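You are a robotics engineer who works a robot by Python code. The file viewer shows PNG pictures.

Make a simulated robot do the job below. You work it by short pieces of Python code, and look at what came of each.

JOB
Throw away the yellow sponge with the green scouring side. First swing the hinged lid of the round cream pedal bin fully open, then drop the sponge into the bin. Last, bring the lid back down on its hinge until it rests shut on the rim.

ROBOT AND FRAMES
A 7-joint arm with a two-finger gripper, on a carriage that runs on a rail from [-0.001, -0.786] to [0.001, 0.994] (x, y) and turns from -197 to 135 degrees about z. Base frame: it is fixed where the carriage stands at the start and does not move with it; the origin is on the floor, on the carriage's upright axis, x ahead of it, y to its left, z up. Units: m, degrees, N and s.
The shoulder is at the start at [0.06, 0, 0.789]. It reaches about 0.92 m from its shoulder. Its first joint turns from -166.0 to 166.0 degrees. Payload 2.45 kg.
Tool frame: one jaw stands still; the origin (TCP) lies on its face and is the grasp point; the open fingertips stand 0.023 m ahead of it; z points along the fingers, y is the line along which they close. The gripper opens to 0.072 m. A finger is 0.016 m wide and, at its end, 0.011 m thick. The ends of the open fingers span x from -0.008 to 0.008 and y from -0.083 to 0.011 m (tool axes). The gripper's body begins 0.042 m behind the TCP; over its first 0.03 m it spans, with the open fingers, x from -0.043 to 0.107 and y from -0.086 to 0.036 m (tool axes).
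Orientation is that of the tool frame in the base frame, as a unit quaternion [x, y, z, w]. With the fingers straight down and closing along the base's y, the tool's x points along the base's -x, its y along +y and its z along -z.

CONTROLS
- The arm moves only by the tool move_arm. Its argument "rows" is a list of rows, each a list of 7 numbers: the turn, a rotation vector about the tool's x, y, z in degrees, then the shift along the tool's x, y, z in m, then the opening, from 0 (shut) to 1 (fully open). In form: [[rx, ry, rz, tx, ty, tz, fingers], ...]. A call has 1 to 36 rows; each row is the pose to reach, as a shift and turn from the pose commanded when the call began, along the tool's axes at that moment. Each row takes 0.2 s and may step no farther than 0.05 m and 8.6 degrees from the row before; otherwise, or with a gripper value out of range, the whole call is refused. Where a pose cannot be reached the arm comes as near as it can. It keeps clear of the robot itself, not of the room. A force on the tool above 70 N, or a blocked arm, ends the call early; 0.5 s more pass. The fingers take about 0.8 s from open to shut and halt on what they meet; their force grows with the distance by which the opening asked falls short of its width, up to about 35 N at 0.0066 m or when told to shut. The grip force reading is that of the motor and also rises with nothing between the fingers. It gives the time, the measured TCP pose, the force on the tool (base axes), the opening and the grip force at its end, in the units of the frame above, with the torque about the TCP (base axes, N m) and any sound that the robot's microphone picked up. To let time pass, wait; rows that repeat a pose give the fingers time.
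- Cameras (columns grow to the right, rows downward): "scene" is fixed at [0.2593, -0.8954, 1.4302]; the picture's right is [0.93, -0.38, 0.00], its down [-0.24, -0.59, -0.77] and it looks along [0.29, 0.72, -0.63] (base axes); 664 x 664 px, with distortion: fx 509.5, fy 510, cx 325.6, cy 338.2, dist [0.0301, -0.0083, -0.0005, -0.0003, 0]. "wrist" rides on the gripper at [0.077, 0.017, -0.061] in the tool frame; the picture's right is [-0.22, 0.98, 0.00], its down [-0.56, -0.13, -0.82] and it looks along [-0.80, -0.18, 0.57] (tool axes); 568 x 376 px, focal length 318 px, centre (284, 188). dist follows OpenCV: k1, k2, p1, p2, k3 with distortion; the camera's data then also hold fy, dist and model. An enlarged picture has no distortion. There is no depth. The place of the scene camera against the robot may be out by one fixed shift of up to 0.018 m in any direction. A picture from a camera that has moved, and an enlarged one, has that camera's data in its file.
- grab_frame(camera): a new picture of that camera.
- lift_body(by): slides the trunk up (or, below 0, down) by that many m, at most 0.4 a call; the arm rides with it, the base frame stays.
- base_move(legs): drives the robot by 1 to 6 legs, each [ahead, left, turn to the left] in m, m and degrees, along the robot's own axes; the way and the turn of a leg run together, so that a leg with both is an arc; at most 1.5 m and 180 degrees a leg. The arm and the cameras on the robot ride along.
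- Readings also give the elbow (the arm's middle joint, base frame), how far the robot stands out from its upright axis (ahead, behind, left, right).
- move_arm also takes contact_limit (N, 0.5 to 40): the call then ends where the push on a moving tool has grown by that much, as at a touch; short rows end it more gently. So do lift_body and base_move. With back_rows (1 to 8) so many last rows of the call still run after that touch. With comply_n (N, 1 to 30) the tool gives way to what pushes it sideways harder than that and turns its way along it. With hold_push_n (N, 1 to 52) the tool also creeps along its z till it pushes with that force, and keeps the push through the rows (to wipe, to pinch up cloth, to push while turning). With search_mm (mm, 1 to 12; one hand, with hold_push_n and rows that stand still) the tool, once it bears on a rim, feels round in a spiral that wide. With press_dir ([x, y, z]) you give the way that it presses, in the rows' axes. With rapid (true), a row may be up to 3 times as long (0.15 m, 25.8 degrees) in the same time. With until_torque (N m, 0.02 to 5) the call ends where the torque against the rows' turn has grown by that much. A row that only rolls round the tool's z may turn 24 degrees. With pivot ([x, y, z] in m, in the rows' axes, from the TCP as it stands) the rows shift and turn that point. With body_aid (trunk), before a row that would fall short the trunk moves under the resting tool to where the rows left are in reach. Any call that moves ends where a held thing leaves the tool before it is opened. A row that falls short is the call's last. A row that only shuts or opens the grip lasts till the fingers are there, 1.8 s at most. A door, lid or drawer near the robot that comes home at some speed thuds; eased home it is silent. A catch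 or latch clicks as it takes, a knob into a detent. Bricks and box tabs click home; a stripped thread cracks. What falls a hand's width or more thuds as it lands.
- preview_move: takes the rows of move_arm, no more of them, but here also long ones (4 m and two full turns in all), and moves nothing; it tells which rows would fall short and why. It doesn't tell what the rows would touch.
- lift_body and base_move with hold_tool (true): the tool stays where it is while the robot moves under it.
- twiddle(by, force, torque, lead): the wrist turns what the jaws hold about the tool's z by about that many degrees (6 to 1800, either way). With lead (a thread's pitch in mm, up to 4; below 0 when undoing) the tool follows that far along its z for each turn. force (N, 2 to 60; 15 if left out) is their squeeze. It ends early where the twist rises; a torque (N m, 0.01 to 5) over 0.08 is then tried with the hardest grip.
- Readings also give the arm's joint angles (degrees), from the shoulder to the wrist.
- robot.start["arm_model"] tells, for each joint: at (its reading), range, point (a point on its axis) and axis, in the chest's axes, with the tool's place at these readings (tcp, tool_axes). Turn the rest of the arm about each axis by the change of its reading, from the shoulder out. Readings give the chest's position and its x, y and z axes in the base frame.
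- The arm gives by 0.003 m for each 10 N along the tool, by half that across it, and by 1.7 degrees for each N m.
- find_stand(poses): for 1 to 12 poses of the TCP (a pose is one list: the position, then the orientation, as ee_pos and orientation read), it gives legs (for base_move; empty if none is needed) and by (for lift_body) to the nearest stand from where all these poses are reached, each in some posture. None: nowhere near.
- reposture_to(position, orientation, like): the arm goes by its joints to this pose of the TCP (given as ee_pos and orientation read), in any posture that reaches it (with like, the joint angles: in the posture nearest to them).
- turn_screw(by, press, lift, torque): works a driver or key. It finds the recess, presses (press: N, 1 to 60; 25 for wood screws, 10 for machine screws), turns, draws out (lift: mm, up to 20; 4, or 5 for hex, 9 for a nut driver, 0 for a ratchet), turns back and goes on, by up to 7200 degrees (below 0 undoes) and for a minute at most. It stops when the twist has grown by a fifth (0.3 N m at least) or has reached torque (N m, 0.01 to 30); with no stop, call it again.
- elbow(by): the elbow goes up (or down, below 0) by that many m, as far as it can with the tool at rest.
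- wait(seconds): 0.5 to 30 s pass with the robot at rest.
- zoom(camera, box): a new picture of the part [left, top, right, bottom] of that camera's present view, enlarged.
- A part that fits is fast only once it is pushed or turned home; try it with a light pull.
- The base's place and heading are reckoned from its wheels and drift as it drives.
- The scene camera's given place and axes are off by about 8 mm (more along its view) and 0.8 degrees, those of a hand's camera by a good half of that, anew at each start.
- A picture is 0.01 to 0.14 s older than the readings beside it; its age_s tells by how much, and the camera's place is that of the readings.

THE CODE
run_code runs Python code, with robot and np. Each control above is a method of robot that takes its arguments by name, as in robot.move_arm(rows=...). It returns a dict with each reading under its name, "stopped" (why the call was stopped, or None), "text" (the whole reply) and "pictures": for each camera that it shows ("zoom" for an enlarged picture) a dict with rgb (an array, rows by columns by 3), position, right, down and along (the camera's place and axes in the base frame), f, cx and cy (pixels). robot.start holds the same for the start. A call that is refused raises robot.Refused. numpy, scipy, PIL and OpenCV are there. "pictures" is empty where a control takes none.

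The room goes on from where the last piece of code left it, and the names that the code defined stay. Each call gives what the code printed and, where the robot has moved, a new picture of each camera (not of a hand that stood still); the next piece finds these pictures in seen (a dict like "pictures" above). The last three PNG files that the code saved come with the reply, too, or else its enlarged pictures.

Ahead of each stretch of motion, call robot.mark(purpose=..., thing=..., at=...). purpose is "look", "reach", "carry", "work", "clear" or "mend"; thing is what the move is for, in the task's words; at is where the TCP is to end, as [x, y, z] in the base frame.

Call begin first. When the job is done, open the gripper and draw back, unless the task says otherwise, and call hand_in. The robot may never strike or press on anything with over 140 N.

Request:
begin()

```text
The code runs in /workdir/runs/start0.
clock: 0.0
ee_pos: [0.5247, 0.1172, 1.058]
orientation: [0.0, 1.0, 0.0, 0.0]
ft_force: [-0.3, -0.4, 0.2]
ft_torque: [0.01, 0.01, 0.01]
gripper_width: 0.072
finger_force: 0.1
joint angles: [-5.7, 18.4, 12.9, 64.9, -44.9, 120.0, -23.4]
elbow: [0.2235, 0.0274, 1.1608]
trunk travel left (down, up): [-0.272, 0.318]
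robot x, y, heading: [-0.0011, 0.0002, 0.2]
stands out: [0.583, 0.228, 1.204, 0.997]
chest position: [0.0006, 0.001, 0.789]
chest axes: [[1.0, 0.0, 0.0], [0.0, 1.0, 0.0], [0.0, 0.0, 1.0]]
at 0 s; pictures: scene, wrist
```

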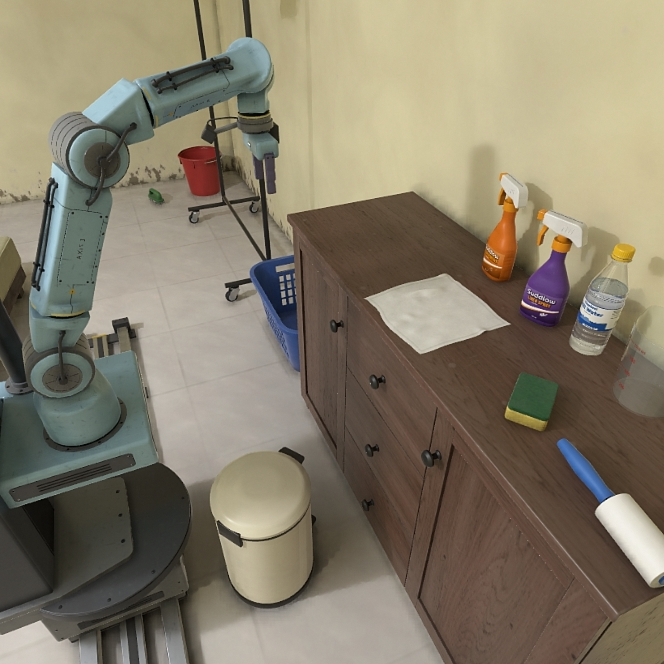

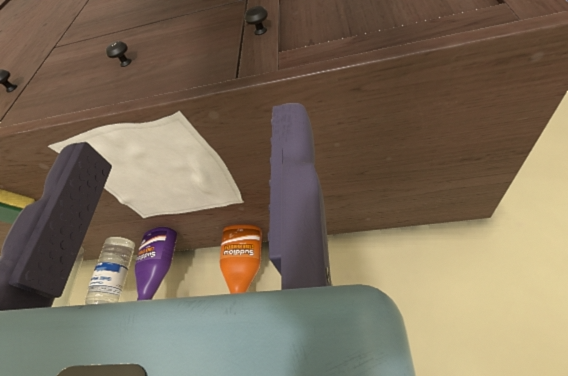

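```python
from PIL import Image
s=robot.start
for k,v in s.items():
    if k not in('pictures','text'): print(k,v)
for c,p in s['pictures'].items():
    print(c,{k:v for k,v in p.items() if k!='rgb'})
z1=robot.zoom(camera='scene',box=[180,430,360,620])
z2=robot.zoom(camera='scene',box=[470,350,590,470])
print({k:v for k,v in z1['pictures']['zoom'].items() if k!='rgb'}, z1['pictures']['zoom']['rgb'].shape)
```

```text
stopped None
clock 0.0
ee_pos [0.5247, 0.1172, 1.058]
orientation [0.0, 1.0, 0.0, 0.0]
ft_force [-0.3, -0.4, 0.2]
ft_torque [0.01, 0.01, 0.01]
gripper_width 0.072
finger_force 0.1
joint angles [-5.7, 18.4, 12.9, 64.9, -44.9, 120.0, -23.4]
elbow [0.2235, 0.0274, 1.1608]
trunk travel left (down, up) [-0.272, 0.318]
robot x, y, heading [-0.0011, 0.0002, 0.2]
stands out [0.583, 0.228, 1.204, 0.997]
chest position [0.0006, 0.001, 0.789]
chest axes [[1.0, 0.0, 0.0], [0.0, 1.0, 0.0], [0.0, 0.0, 1.0]]
arm_model {'at': [-5.74, 18.38, 12.88, 64.87, -44.94, 119.98, -23.41], 'range': [[-164.0, 164.0], [-84.0, 118.0], [-147.0, 147.0], [2.0, 147.0], [-164.0, 164.0], [-164.0, 164.0], [-172.0, 172.0]], 'point': [[0.06, 0.0, -0.1684], [0.06, 0.0, 0.0], [0.0982, 0.0038, 0.1155], [0.2217, 0.0248, 0.3734], [0.3162, 0.0517, 0.4242], [0.5247, 0.1174, 0.4517], [0.5247, 0.1175, 0.3817]], 'axis': [[0.0, 0.0, -1.0], [-0.1, 0.995, 0.0], [0.3137, 0.0315, 0.949], [-0.308, 0.9488, 0.0703], [0.9464, 0.298, 0.1247], [0.3441, 0.7948, -0.4999], [0.0001, 0.0003, -1.0]], 'slides': [False, False, False, False, False, False, False], 'tcp': [0.5247, 0.1175, 0.2701], 'tool_axes': [[-1.0, 0.0, -0.0001], [0.0, 1.0, 0.0003], [0.0001, 0.0003, -1.0]]}
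scene {'position': array([ 0.2593, -0.8954,  1.4302]), 'right': array([ 0.925, -0.38 ,  0.   ]), 'down': array([-0.2405, -0.5855, -0.7741]), 'along': array([ 0.2941,  0.7161, -0.633 ]), 'f': 509.5, 'cx': 325.6, 'cy': 338.2, 'fy': 510.0, 'dist': array([ 0.0301, -0.0083, -0.0005, -0.0003,  0.    ]), 'model': 'radial', 'age_s': 0.08}
wrist {'position': array([0.4486, 0.1333, 1.1201]), 'right': array([2.179e-01, 9.759e-01, 8.000e-04]), 'down': array([ 0.559 , -0.1255,  0.8196]), 'along': array([ 0.8   , -0.1781, -0.5729]), 'f': 318.3, 'cx': 284.0, 'cy': 188.0, 'age_s': 0.086}
{'position': array([ 0.2593, -0.8954,  1.4302]), 'right': array([ 0.925, -0.38 ,  0.   ]), 'down': array([-0.2405, -0.5855, -0.7741]), 'along': array([ 0.2941,  0.7161, -0.633 ]), 'f': 1800.0, 'cx': 527.4, 'cy': -323.2, 'age_s': 0.08} (664, 664, 3)
at 0 s; pictures: 002_zoom.png, 003_zoom.png
```

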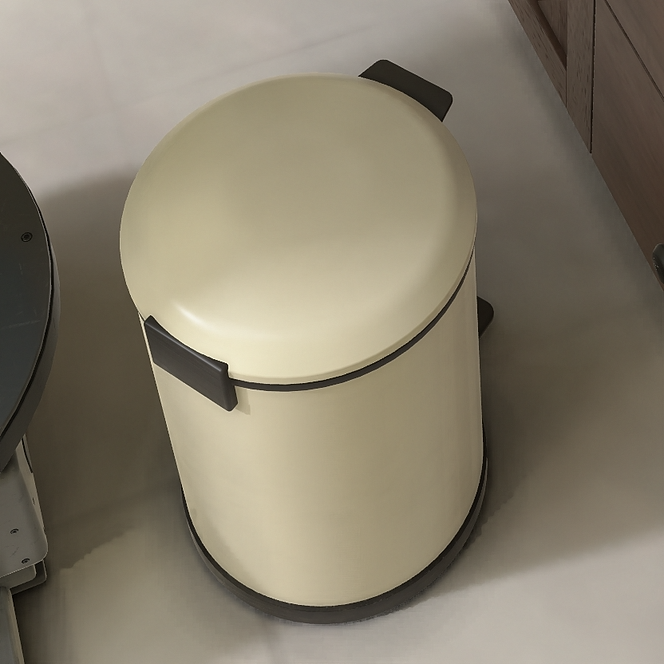

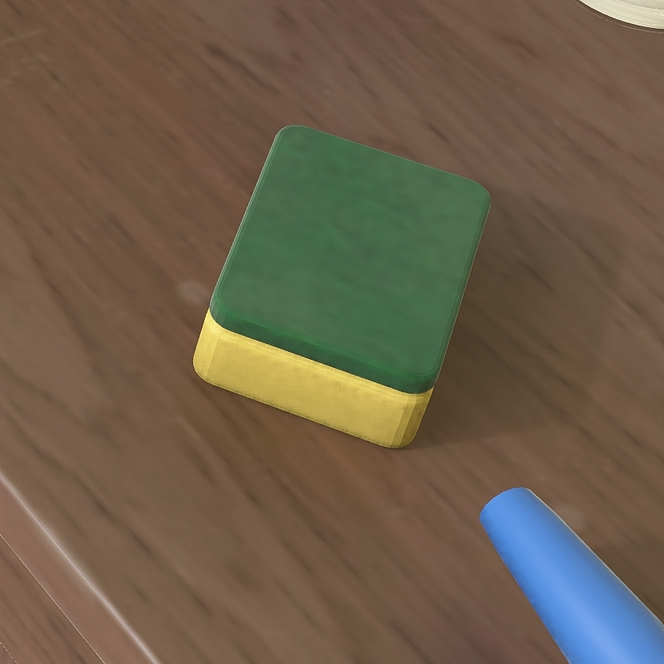

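```python
import cv2
from scipy.spatial.transform import Rotation as R
from scipy.optimize import least_squares
def ray(p,u,v):
    if 'dist' in p and p.get('dist') is not None:
        K=np.array([[p['f'],0,p['cx']],[0,p.get('fy',p['f']),p['cy']],[0,0,1]])
        x,y=cv2.undistortPoints(np.array([[[u,v]]],float),K,np.array(p['dist']))[0,0]
    else:
        x=(u-p['cx'])/p['f']; y=(v-p['cy'])/p['f']
    d=np.array(p['right'])*x+np.array(p['down'])*y+np.array(p['along'])
    return np.array(p['position']),d/np.linalg.norm(d)
def onz(p,u,v,z):
    o,d=ray(p,u,v); return o+d*(z-o[2])/d[2]
def proj(p,X):
    X=np.atleast_2d(X)-np.array(p['position'])
    x=X@np.array(p['right']);y=X@np.array(p['down']);z=X@np.array(p['along'])
    x=x/z;y=y/z
    if p.get('dist') is not None:
        k1,k2,p1,p2,k3=p['dist'];r2=x*x+y*y;k=1+k1*r2+k2*r2*r2+k3*r2**3
        x,y=x*k+2*p1*x*y+p2*(r2+2*x*x),y*k+p1*(r2+2*y*y)+2*p2*x*y
    return np.c_[p['cx']+p['f']*x,p['cy']+p.get('fy',p['f'])*y]
def tri(*obs):
    A=np.zeros((3,3));b=np.zeros(3);rs=[]
    for p,u,v in obs:
        o,d=ray(p,u,v);M=np.eye(3)-np.outer(d,d);A+=M;b+=M@o;rs.append((o,M))
    X=np.linalg.solve(A,b)
    return X,[round(float(np.linalg.norm(M@(X-o))),4) for o,M in rs]
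np.set_printoptions(precision=4,suppress=True)
S0=s['pictures']['scene'];W0=s['pictures']['wrist']
ZB=z1['pictures']['zoom'];ZS=z2['pictures']['zoom']
za=robot.zoom(camera='scene',box=[240,435,330,525])['pictures']['zoom']
zb=robot.zoom(camera='scene',box=[200,490,290,580])['pictures']['zoom']
Image.fromarray(cv2.resize(ZB['rgb'],None,fx=2,fy=2,interpolation=cv2.INTER_CUBIC)).save('a.png')
Image.fromarray(za['rgb']).save('b.png');Image.fromarray(zb['rgb']).save('c.png')
# cabinet points
print(tri((S0,288,215),(W0,568,25)))
print('back corner',tri((S0,414,192),(W0,492,217)))
print('cloth',tri((S0,365,298),(W0,180,111)),tri((S0,446,273),(W0,243,202)),tri((S0,510,324),(W0,143,218)),tri((S0,421,353),(W0,48,146)))
```

```text
(array([0.6743, 0.3803, 0.7914]), [0.0073, 0.0073])
back corner (array([1.1096, 0.4306, 0.7752]), [0.0127, 0.0127])
cloth (array([ 0.6984, -0.0667,  0.7867]), [0.0054, 0.0054]) (array([ 0.9166, -0.0516,  0.7947]), [0.0083, 0.0083]) (array([ 0.9309, -0.2689,  0.794 ]), [0.0082, 0.0082]) (array([ 0.7109, -0.2843,  0.7957]), [0.005, 0.005])
at 0 s; pictures: a.png, b.png, c.png
```

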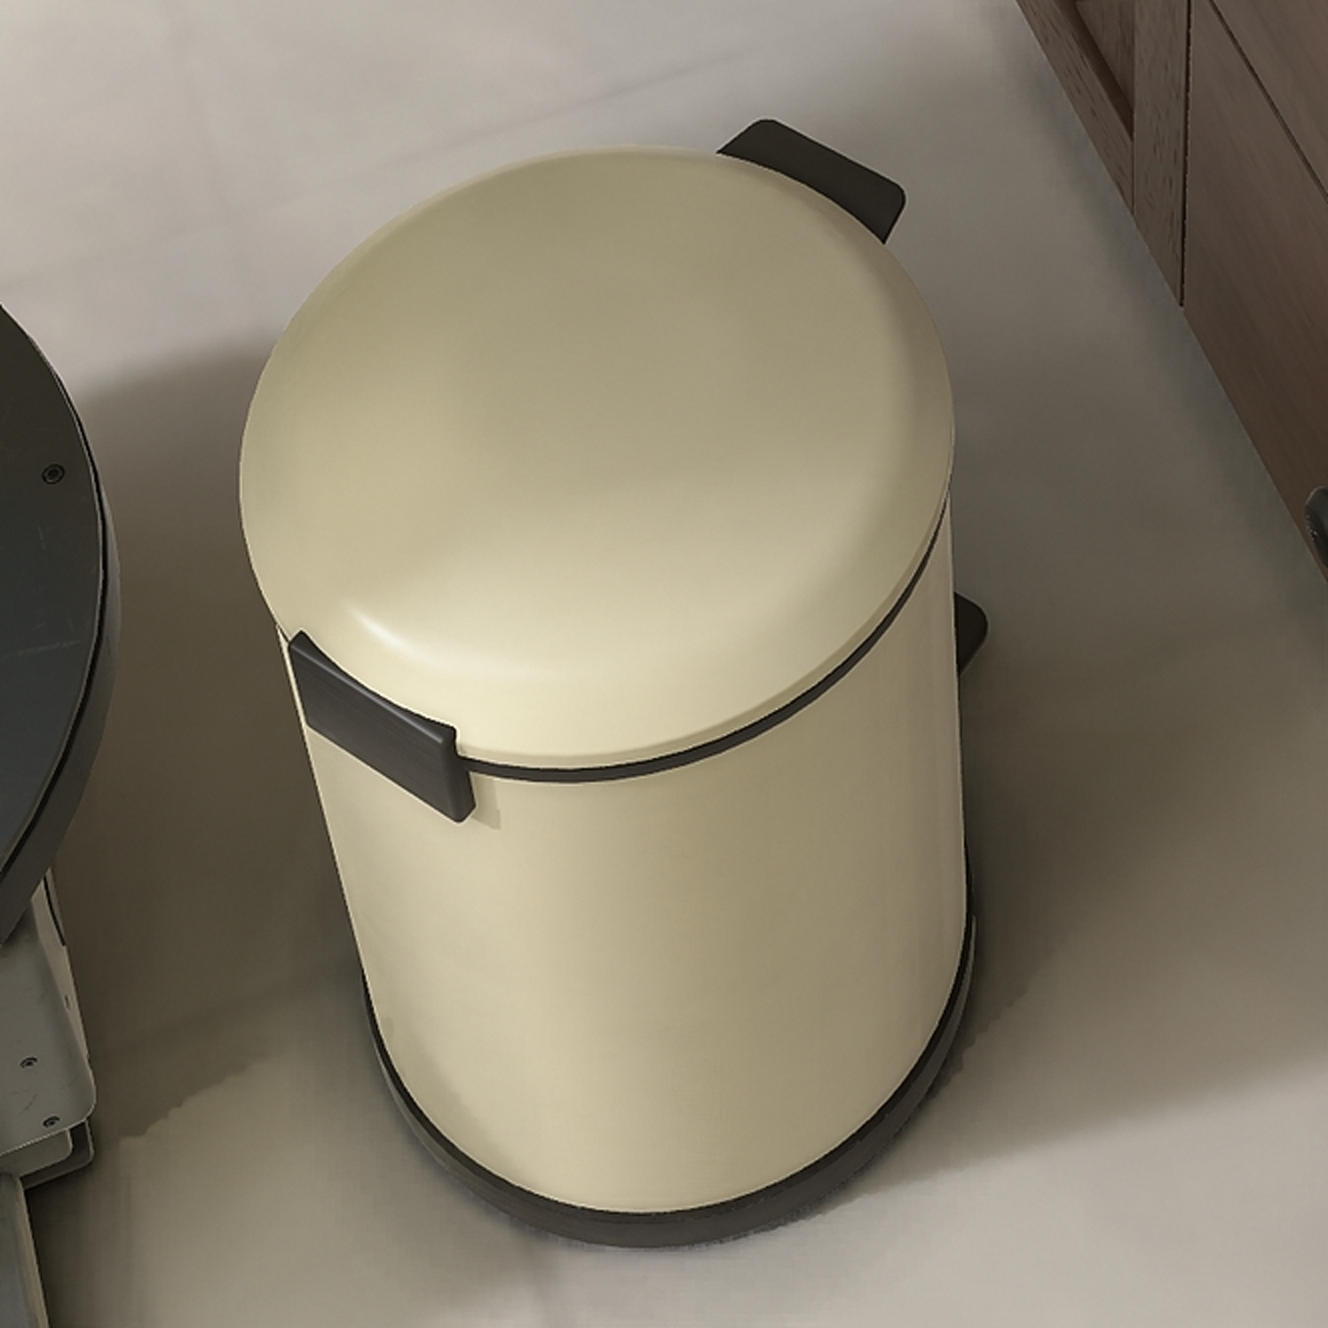

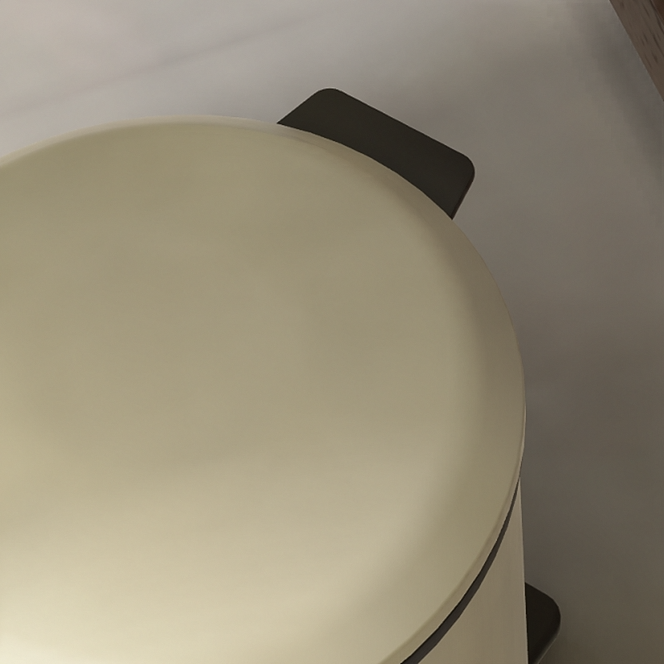

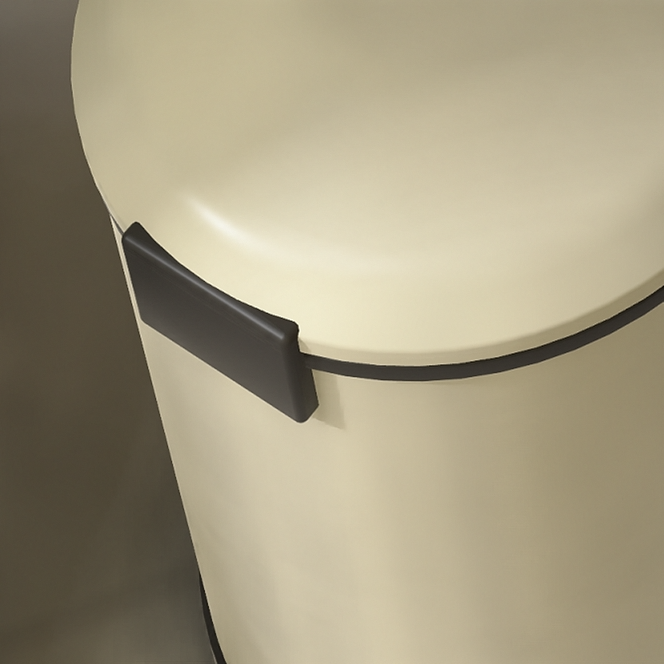

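```python
def h(p): return [(u/2-.25,v/2-.25) for u,v in p]
base=h([(400,1110),(450,1172),(520,1222),(600,1245),(660,1248),(740,1237),(820,1200),(900,1128),(950,1055),(972,980)])
btop=h([(385,1045),(430,1120),(500,1178),(570,1205),(640,1213),(720,1205),(800,1172),(880,1105),(940,1020),(965,930)])
lidlow=h([(475,759),(570,769),(650,762),(750,725),(830,667),(890,600),(930,535)])
sil=h([(240,480),(270,360),(350,250),(450,185),(550,152),(630,145),(720,152),(800,182),(885,243),(935,330),(954,420)])
def circ(pts,z,p=ZB):
    P=np.array([onz(p,u,v,z)[:2] for u,v in pts])
    r=least_squares(lambda x:np.linalg.norm(P-x[:2],axis=1)-x[2],[*P.mean(0),.1])
    return r.x,np.abs(r.fun).max()
print('base',circ(base,0))
for z in (.02,.03): print('btop',z,circ(btop,z))
for z in (.26,.28,.30,.32,.34,.36): print(z,circ(lidlow,z),circ(sil,z+.008),circ(sil+lidlow,z))
for z in (.3,.32):
  print(z,[onz(ZB,u,v,z) for u,v in h([(718,152),(765,116),(910,192),(885,242)])])
  print([onz(ZB,u,v,z+.01) for u,v in h([(288,643),(445,742),(302,631),(456,730)])])
print('pedal',onz(ZB,494,310,.02))
print('sponge top',[onz(ZS,u,v,.82) for u,v in [(282,120),(497,188),(437,380),(209,302)]])
print('sponge bottom',[onz(ZS,u,v,.79) for u,v in [(190,375),(410,453)]])
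print('cab',[onz(S0,u,v,.79) for u,v in [(288,215),(612,616),(414,192)]],[onz(S0,u,v,0) for u,v in [(303,398),(405,587),(445,660)]])
```

```text
base (array([ 0.3923, -0.1608,  0.124 ]), np.float64(0.0007129224611915341))
btop 0.02 (array([ 0.3919, -0.1592,  0.1207]), np.float64(0.0010645600872776634))
btop 0.03 (array([ 0.3909, -0.1644,  0.1198]), np.float64(0.001057011086509449))
0.26 (array([ 0.3992, -0.1023,  0.131 ]), np.float64(0.0009436012469876964)) (array([ 0.4011, -0.1022,  0.1322]), np.float64(0.0008269957367230685)) (array([ 0.4011, -0.0982,  0.1342]), np.float64(0.0020150058877896615))
0.28 (array([ 0.3968, -0.1158,  0.1288]), np.float64(0.0009274740676034621)) (array([ 0.3987, -0.1158,  0.1299]), np.float64(0.0008127641805975583)) (array([ 0.3987, -0.1119,  0.1319]), np.float64(0.001980567229823288))
0.3 (array([ 0.3945, -0.1294,  0.1265]), np.float64(0.000911346888215564)) (array([ 0.3962, -0.1295,  0.1277]), np.float64(0.0007985326240991797)) (array([ 0.3962, -0.1255,  0.1297]), np.float64(0.0019461285703089581))
0.32 (array([ 0.3921, -0.143 ,  0.1243]), np.float64(0.0008952197091161296)) (array([ 0.3938, -0.1431,  0.1254]), np.float64(0.0007843010676736595)) (array([ 0.3938, -0.1391,  0.1274]), np.float64(0.001911689912221376))
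0.34 (array([ 0.3897, -0.1565,  0.1221]), np.float64(0.0008790925306771391)) (array([ 0.3914, -0.1568,  0.1231]), np.float64(0.000770069511587354)) (array([ 0.3914, -0.1527,  0.1251]), np.float64(0.0018772512540556063))
0.36 (array([ 0.3873, -0.1701,  0.1198]), np.float64(0.0008629653510897478)) (array([ 0.3889, -0.1704,  0.1208]), np.float64(0.0007558379549957167)) (array([ 0.389 , -0.1664,  0.1228]), np.float64(0.0018428125950817192))
0.3 [array([ 0.4758, -0.0218,  0.3   ]), array([ 0.4985, -0.012 ,  0.3   ]), array([ 0.5384, -0.0682,  0.3   ]), array([ 0.5213, -0.0865,  0.3   ])]
[array([ 0.2726, -0.1724,  0.31  ]), array([ 0.3129, -0.2282,  0.31  ]), array([ 0.2781, -0.1697,  0.31  ]), array([ 0.3174, -0.2254,  0.31  ])]
0.32 [array([ 0.472 , -0.0372,  0.32  ]), array([ 0.4942, -0.0276,  0.32  ]), array([ 0.5334, -0.0828,  0.32  ]), array([ 0.5167, -0.1008,  0.32  ])]
[array([ 0.2724, -0.1853,  0.33  ]), array([ 0.3119, -0.2401,  0.33  ]), array([ 0.2778, -0.1827,  0.33  ]), array([ 0.3164, -0.2373,  0.33  ])]
pedal [ 0.5589 -0.0898  0.02  ]
sponge top [array([ 0.8224, -0.4198,  0.82  ]), array([ 0.8635, -0.4697,  0.82  ]), array([ 0.7925, -0.5248,  0.82  ]), array([ 0.7516, -0.4752,  0.82  ])]
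sponge bottom [array([ 0.7516, -0.4769,  0.79  ]), array([ 0.7919, -0.5261,  0.79  ])]
cab [array([0.6665, 0.374 , 0.79  ]), array([ 0.6729, -0.779 ,  0.79  ]), array([1.0718, 0.3754, 0.79  ])] [array([0.7037, 0.4174, 0.    ]), array([ 0.7143, -0.3657,  0.    ]), array([ 0.7186, -0.5592,  0.    ])]
at 0 s; pictures: none, as the robot has not moved
```

```python
for z in (.5,.55,.6): print('plat',z,[onz(S0,u,v,z) for u,v in [(133,351),(157,452),(2,494)]])
for z in (.2,.25,.3): print('disc',z,circ([(165,466),(186,490),(190,520),(175,560),(140,590),(90,610),(50,613)],z,S0))
C=np.array([.391,-.160,.35]);ang=np.radians(35.8)
f=np.array([np.cos(ang),np.sin(ang),0]);a=np.array([-f[1],f[0],0]);up=np.array([0,0,1.])
H=C-.122*f
def lidpose(th,beta=45,rad=.143,lat=.018,dz=0,back=0,side=0):
    b=np.radians(beta)
    z=-(np.cos(b)*a+np.sin(b)*f);y=-up;x=np.cross(y,z)
    R0=np.c_[x,y,z];P0=C+rad*f+lat*a+dz*up-back*z+side*y
    Q=R.from_rotvec(-a*np.radians(th))
    return H+Q.apply(P0-H),Q*R.from_matrix(R0)
def pl(P,Q): return [*map(float,P),*map(float,Q.as_quat())]
for beta in (35,45,55):
    ps=[pl(*lidpose(t,beta)) for t in (0,20,40,60,80,95,110)]+[pl(*lidpose(0,beta,back=.07)),pl(*lidpose(105,beta,back=.05))]
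    r=robot.find_stand(poses=ps);print(beta,r['text'])
print(lidpose(0),lidpose(100))
SP=np.array([.807,-.472,.82]);sl=np.array([.79,.613,0]);sl/=np.linalg.norm(sl)
def sppose(t,back=0):
    t=np.radians(t);z=-up*np.cos(t)+sl*np.sin(t);y=np.cross(up,sl);x=np.cross(y,z)
    return SP-back*z,R.from_matrix(np.c_[x,y,z])
for t in (0,10,15,20,25):
    print(t,robot.find_stand(poses=[pl(*sppose(t)),pl(*sppose(t,.08))])['text'])
robot.zoom(camera='scene',box=[0,300,330,630]);robot.zoom(camera='scene',box=[185,60,325,200])
```

```text
plat 0.5 [array([0.1737, 0.3086, 0.5   ]), array([ 0.1853, -0.0737,  0.5   ]), array([-0.1255, -0.0608,  0.5   ])]
plat 0.55 [array([0.1783, 0.2439, 0.55  ]), array([ 0.1893, -0.1178,  0.55  ]), array([-0.1048, -0.1057,  0.55  ])]
plat 0.6 [array([0.1829, 0.1792, 0.6   ]), array([ 0.1933, -0.162 ,  0.6   ]), array([-0.0841, -0.1505,  0.6   ])]
disc 0.2 (array([ 0.0046, -0.002 ,  0.2166]), np.float64(0.005578555454119255))
disc 0.25 (array([ 0.015 , -0.0383,  0.2078]), np.float64(0.0053518217661789325))
disc 0.3 (array([ 0.0253, -0.0746,  0.199 ]), np.float64(0.005125088094734859))
35 legs: [[0.0002, 0.1489, 0.0]]
by: -0.2
45 legs: [[0.0002, 0.1489, 0.0]]
by: -0.1
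55 legs: [[0.0001, 0.0739, 0.0]]
by: -0.2
(array([ 0.4965, -0.0618,  0.35  ]), Rotation.from_matrix(array([[-0.9871,  0.    , -0.1599],
                            [ 0.1599,  0.    , -0.9871],
                            [ 0.    , -1.    ,  0.    ]]))) (array([ 0.2442, -0.2437,  0.611 ]), Rotation.from_matrix(array([[-0.314 ,  0.7987,  0.5132],
                            [ 0.6453,  0.5761, -0.5017],
                            [-0.6964,  0.1736, -0.6964]])))
0 legs: None
by: None
10 legs: None
by: None
15 legs: None
by: None
20 legs: None
by: None
25 legs: [[-0.0005, -0.4511, 0.0]]
by: 0.2
at 0 s; pictures: scene, wrist, 014_zoom.png, 015_zoom.png
```

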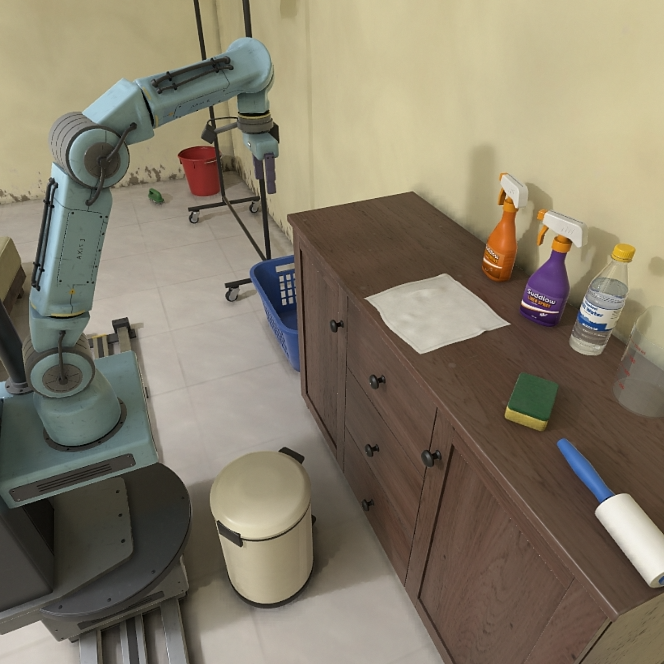

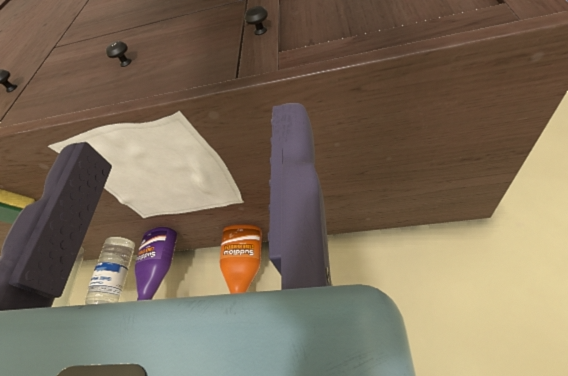

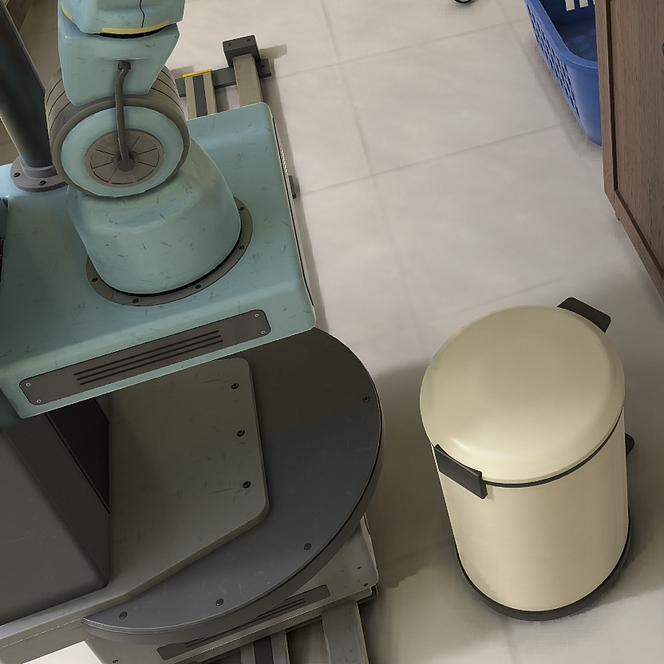

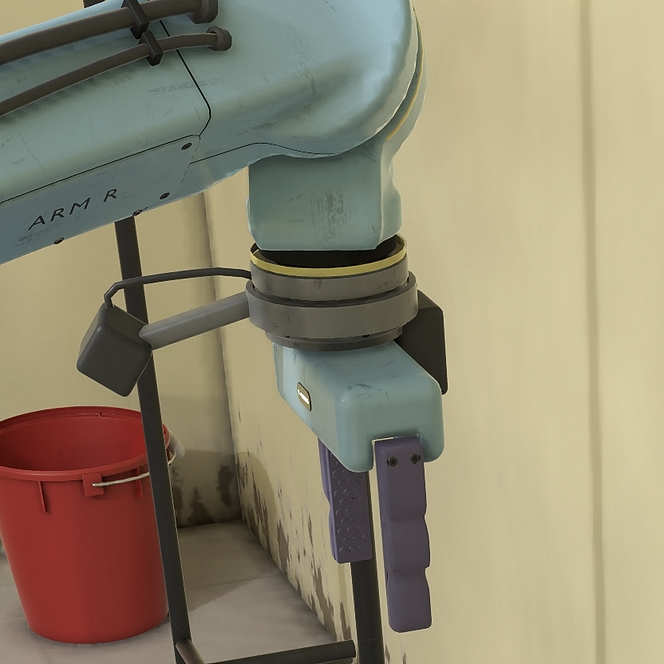

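```python
from scipy.spatial.transform import Slerp, RotationSpline
from scipy.interpolate import CubicSpline, PchipInterpolator
def pose(r): return np.array(r['ee_pos']),R.from_quat(r['orientation'])
def torows(cur,ps,g):
    P0,Q0=cur;g=np.broadcast_to(g,len(ps))
    return [[*map(float,np.degrees((Q0.inv()*Q).as_rotvec())),*map(float,Q0.inv().apply(P-P0)),float(k)] for (P,Q),k in zip(ps,g)]
def path(wps,vs=.04,va=7.,ease=True):
    P=np.array([w[0] for w in wps]);Q=R.concatenate([w[1] for w in wps])
    d=[max(np.linalg.norm(P[i+1]-P[i])/vs,np.degrees((Q[i].inv()*Q[i+1]).magnitude())/va,1e-3) for i in range(len(P)-1)]
    t=np.r_[0,np.cumsum(d)];cs=PchipInterpolator(t,P);sl_=Slerp(t,Q)
    n=max(2,int(np.ceil(t[-1])))
    while True:
        w=np.ones(n)
        if ease and n>=5: w[0]=w[-1]=.35;w[1]=w[-2]=.75
        elif ease and n>=3: w[0]=w[-1]=.6
        u=np.clip(np.r_[0,np.cumsum(w)]/w.sum()*t[-1],0,t[-1])
        PP=cs(u);QQ=sl_(u)
        if np.linalg.norm(np.diff(PP,axis=0),axis=1).max()<=min(vs*1.15,.049) and np.degrees((QQ[:-1].inv()*QQ[1:]).magnitude()).max()<=min(va*1.1,8.2): break
        n+=1
    return [(PP[i],QQ[i]) for i in range(1,n+1)]
P0,Q0=pose(s)
WC={k:Q0.inv().apply(np.array(W0[k])-(P0 if k=='position' else 0)) for k in('position','right','down','along')}
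def wcam(P,Q): return dict(position=P+Q.apply(WC['position']),right=Q.apply(WC['right']),down=Q.apply(WC['down']),along=Q.apply(WC['along']),f=318.3,cx=284,cy=188)
def show(r):
    print({k:r[k] for k in r if k in('stopped','clock','ee_pos','orientation','ft_force','ft_torque','gripper_width','finger_force','joint angles','elbow','robot x, y, heading','chest position') or 'sound' in k or 'mean' in k})
tab=np.array([C+.118*f+.038*a,C+.145*f+.033*a,C+.145*f-.033*a,C+.118*f-.038*a])
Pg,Qg=lidpose(0,rad=.15,lat=.025)
V1=(Pg+np.array([-.03,.10,.075]),Qg*R.from_rotvec([-np.radians(25),0,0]))
print(V1[0],V1[1].as_matrix()[:,2],proj(wcam(*V1),tab))
V2=lidpose(0,rad=.15,lat=.025,back=.045,dz=-.012);print(proj(wcam(*V2),tab))
off=np.array([0,.2,0])
ap=path([(P0+off,Q0),V1],vs=.043)
print(len(ap))
ps=ap[::2]+[V1,V2]+[lidpose(t,rad=.15,lat=.025) for t in range(0,116,10)]+[lidpose(105,rad=.15,lat=.025,back=.05)]
print(robot.preview_move(rows=torows((P0+off,Q0),ps,1))['text'])
print('basket',onz(S0,250,268,.27),onz(S0,297,370,0))
```

```text
[0.468 0.048 0.425] [-0.1449 -0.8946 -0.4226] [[329.5308  -1.3124]
 [346.5189  46.9096]
 [319.0979  75.3941]
 [303.0691  45.5211]]
[[232.045  -16.9971]
 [249.3261  67.0007]
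 [279.1304  88.2407]
 [273.2253  41.2086]]
17
every row is in reach
basket [0.6781 0.9836 0.27  ] [0.7363 0.5761 0.    ]
at 0 s; pictures: scene, wrist
```

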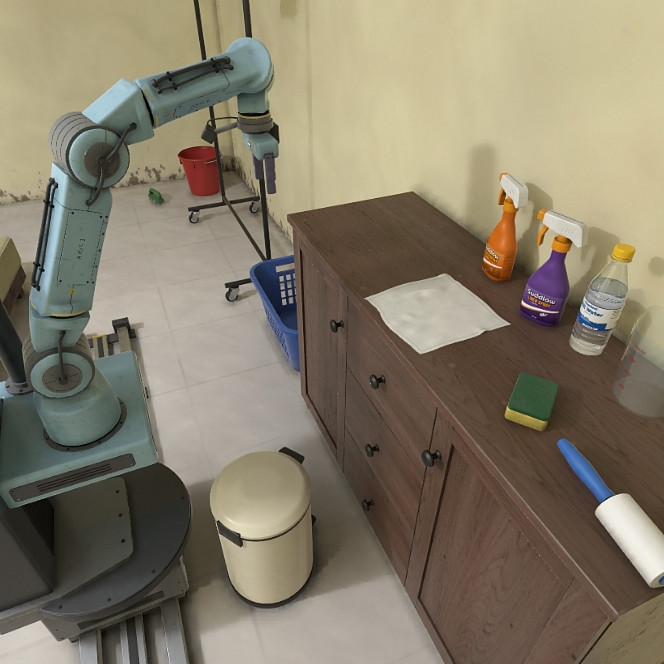

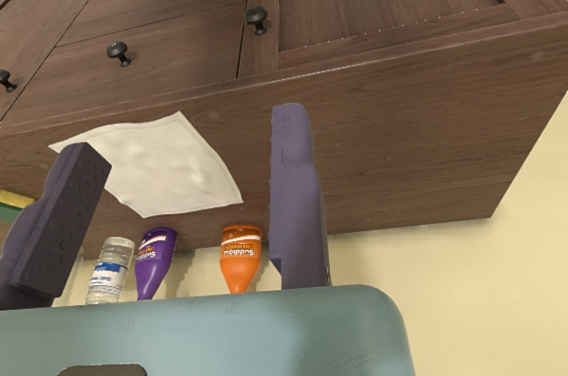

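```python
V1=(Pg+np.array([-.04,.10,.07]),Qg*R.from_rotvec([-np.radians(22),0,0]))
robot.mark(purpose='reach',thing='tab of the pedal bin lid',at=list(map(float,V1[0])))
r=robot.base_move(legs=[[0,.2,0]]);show(r)
PB=r['pictures']
print({c:p['position'] for c,p in PB.items()})
ap=path([pose(r),V1],vs=.04)
r=robot.move_arm(rows=torows(pose(r),ap,np.linspace(1,.5,len(ap))));show(r)
cmd=V1;r1=r
print(r['text'])
```

```text
{'stopped': None, 'clock': 1.8, 'ee_pos': [0.5255, 0.3173, 1.059], 'orientation': [0.0, 1.0, 0.0, 0.0], 'ft_force': [-0.7, -0.4, 0.5], 'ft_torque': [0.0, 0.04, 0.02], 'gripper_width': 0.072, 'finger_force': 0.0, 'joint angles': [-5.7, 18.4, 12.9, 64.9, -45.0, 120.0, -23.4], 'elbow': [0.2232, 0.2241, 1.1612], 'robot x, y, heading': [-0.0004, 0.2012, -0.2], 'chest position': [0.0003, 0.1992, 0.789]}
{}
{'stopped': None, 'clock': 6.4, 'ee_pos': [0.4578, 0.0474, 0.4207], 'orientation': [0.065, 0.827, -0.557, -0.046], 'ft_force': [-0.4, -0.5, 0.5], 'ft_torque': [-0.03, 0.01, 0.05], 'gripper_width': 0.0356, 'finger_force': 0.0, 'joint angles': [-15.4, 82.9, -15.9, 102.4, -83.7, 60.2, 72.3], 'elbow': [0.4561, 0.2993, 0.8015], 'robot x, y, heading': [0.0001, 0.2014, -0.1], 'chest position': [0.0, 0.2, 0.7889]}
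clock: 6.4
ee_pos: [0.4578, 0.0474, 0.4207]
orientation: [0.065, 0.827, -0.557, -0.046]
ft_force: [-0.4, -0.5, 0.5]
ft_torque: [-0.03, 0.01, 0.05]
gripper_width: 0.0356
finger_force: 0.0
joint angles: [-15.4, 82.9, -15.9, 102.4, -83.7, 60.2, 72.3]
elbow: [0.4561, 0.2993, 0.8015]
joints allow a turn about the tool's z of: [100.0, -240.0]
trunk travel left (down, up): [-0.272, 0.318]
robot x, y, heading: [0.0001, 0.2014, -0.1]
stands out: [0.552, 0.228, 1.004, 1.196]
chest position: [0.0, 0.2, 0.7889]
chest axes: [[1.0, 0.0001, 0.0], [-0.0001, 1.0, 0.0], [0.0, 0.0, 1.0]]
at 6 s; pictures: scene, wrist
```

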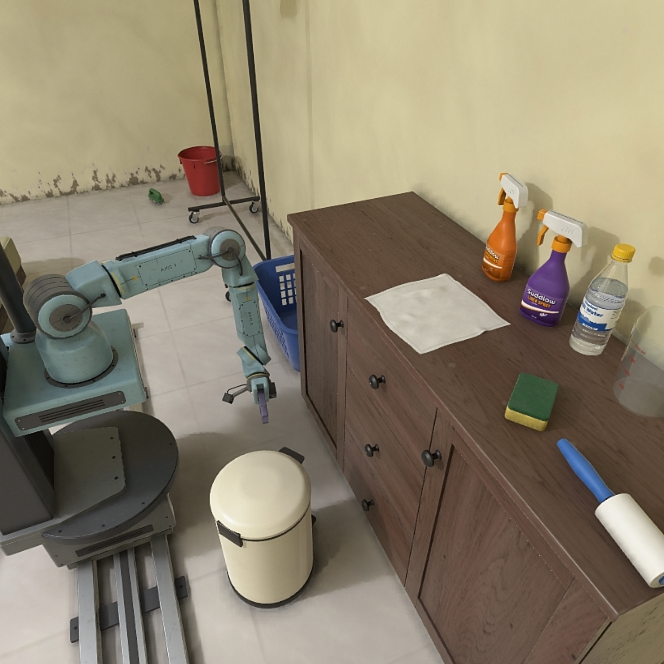

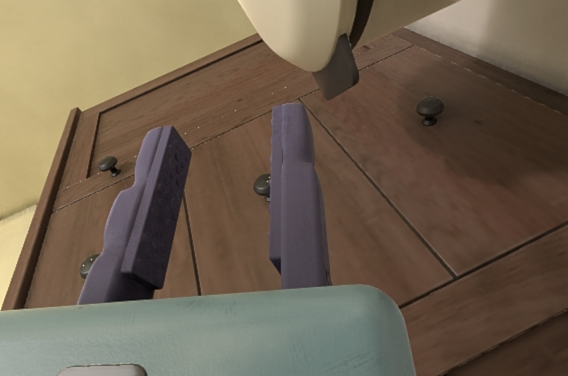

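```python
W1=seen['wrist'];S1=seen['scene']
w1z=robot.zoom(camera='wrist',box=[260,0,420,110])['pictures']['zoom']
s1z=robot.zoom(camera='scene',box=[215,370,325,480])['pictures']['zoom']
def fingers(P,Q,w):
    pts=[[x,y,.023] for y in (0.011,0,-w,-w-.011) for x in(-.008,.008)]
    return P+Q.apply(pts)
def draw(p,X,name,sc=1,col=(255,0,0),lines=()):
    im=cv2.resize(p['rgb'],None,fx=sc,fy=sc,interpolation=cv2.INTER_CUBIC).copy()
    if len(X):
      for u,v in proj(p,X): cv2.circle(im,(int(round((u+.5)*sc-.5)),int(round((v+.5)*sc-.5))),2,col,-1)
    for L in lines: cv2.polylines(im,[np.round((proj(p,L)+.5)*sc-.5).astype(np.int32)],False,(0,255,0),1)
    Image.fromarray(im).save(name)
print(w1z['rgb'].shape,{k:v for k,v in w1z.items() if k!='rgb'})
draw(w1z,tab,'a.png',2);draw(s1z,fingers(*pose(r1),.0356),'b.png',2);draw(W1,fingers(*pose(r1),.0356),'c.png',2)
```

```text
(376, 568, 3) {'position': array([0.3923, 0.1204, 0.4267]), 'right': array([ 0.2711,  0.3276, -0.9051]), 'down': array([0.6646, 0.6164, 0.4223]), 'along': array([ 0.6963, -0.7161, -0.0506]), 'f': 1088.0, 'cx': 92.6, 'cy': 642.6, 'age_s': 0.09}
at 6 s; pictures: a.png, b.png, c.png
```

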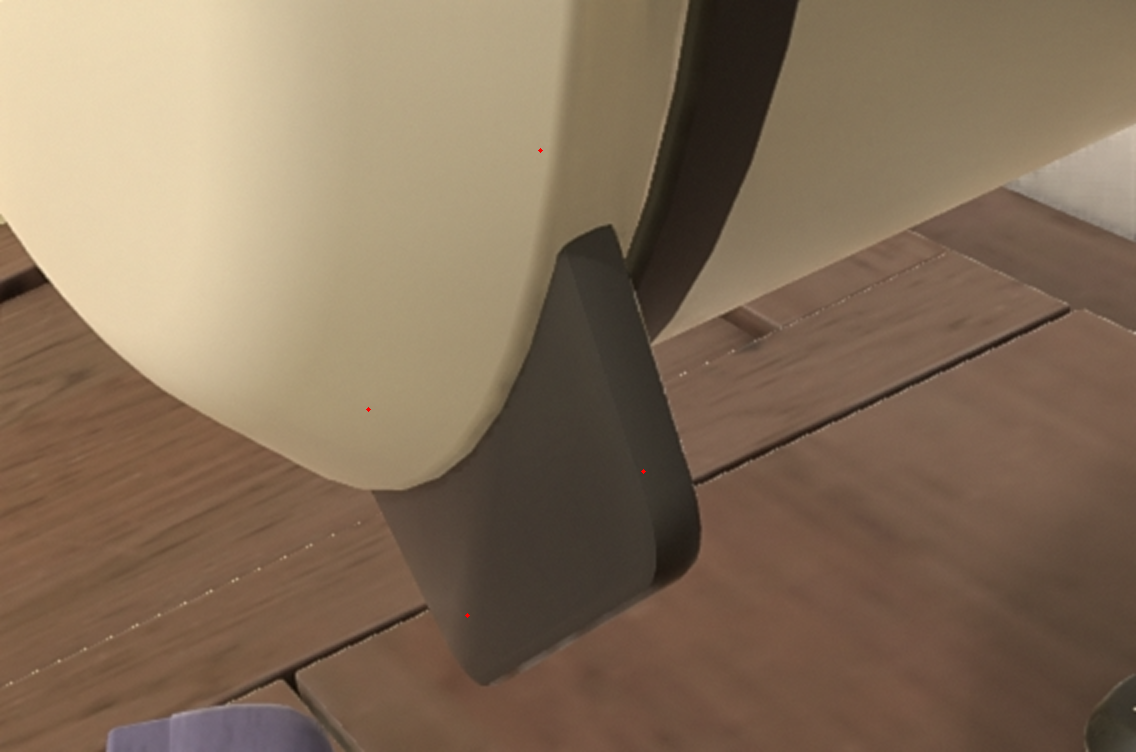

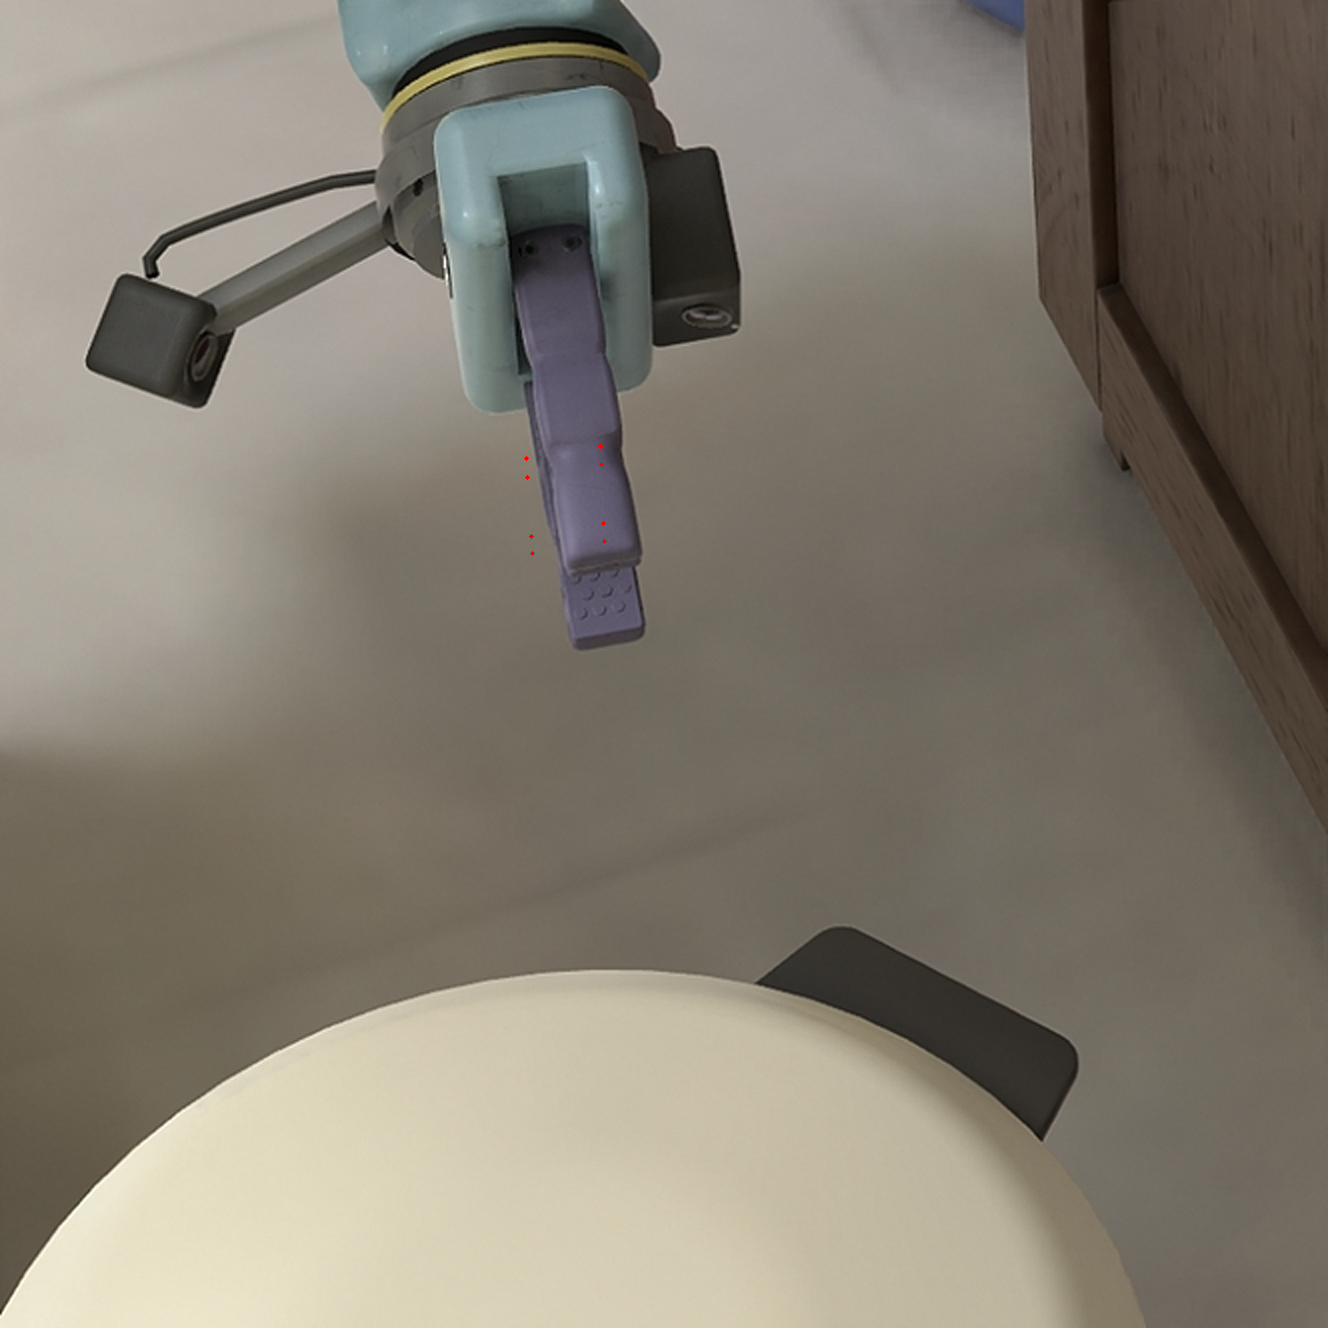

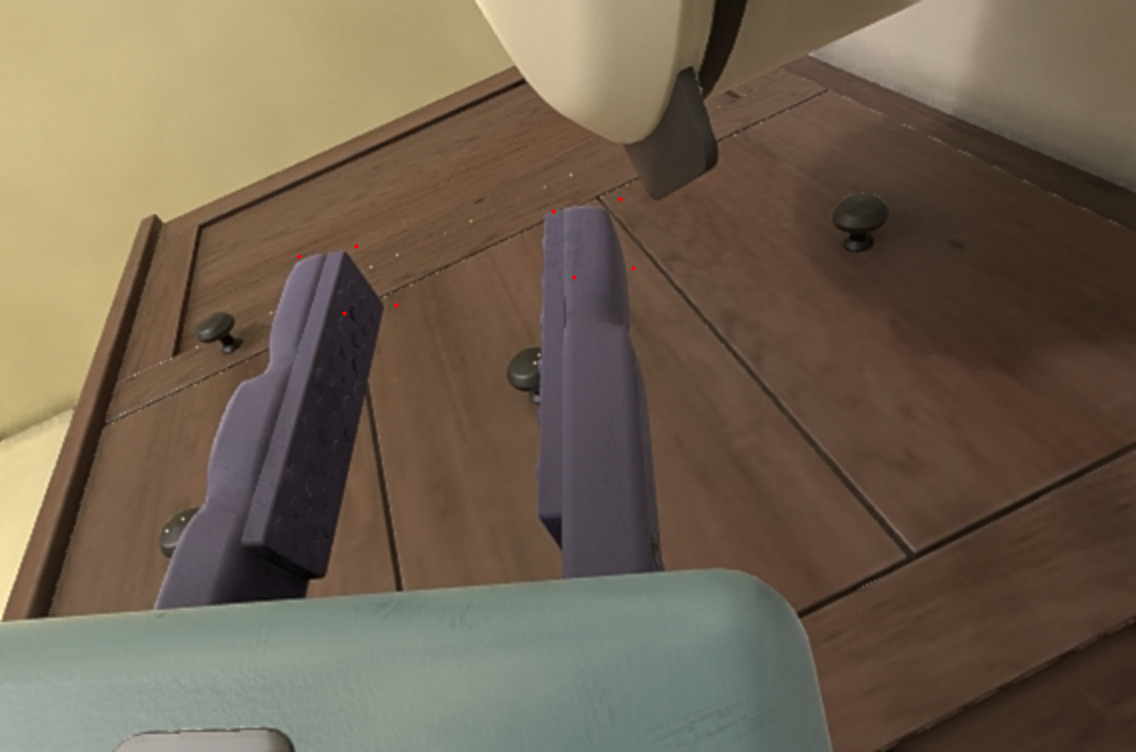

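```python
k1=robot.zoom(camera='scene',box=[340,365,500,525])['pictures']['zoom']
k2=robot.zoom(camera='scene',box=[320,210,520,410])['pictures']['zoom']
k3=robot.zoom(camera='scene',box=[185,60,325,200])['pictures']['zoom']
draw(k1,[],'a.png',1);draw(k2,[],'b.png',1);draw(W0,[],'c.png',2)
```

```text
at 6 s; pictures: a.png, b.png, c.png
```

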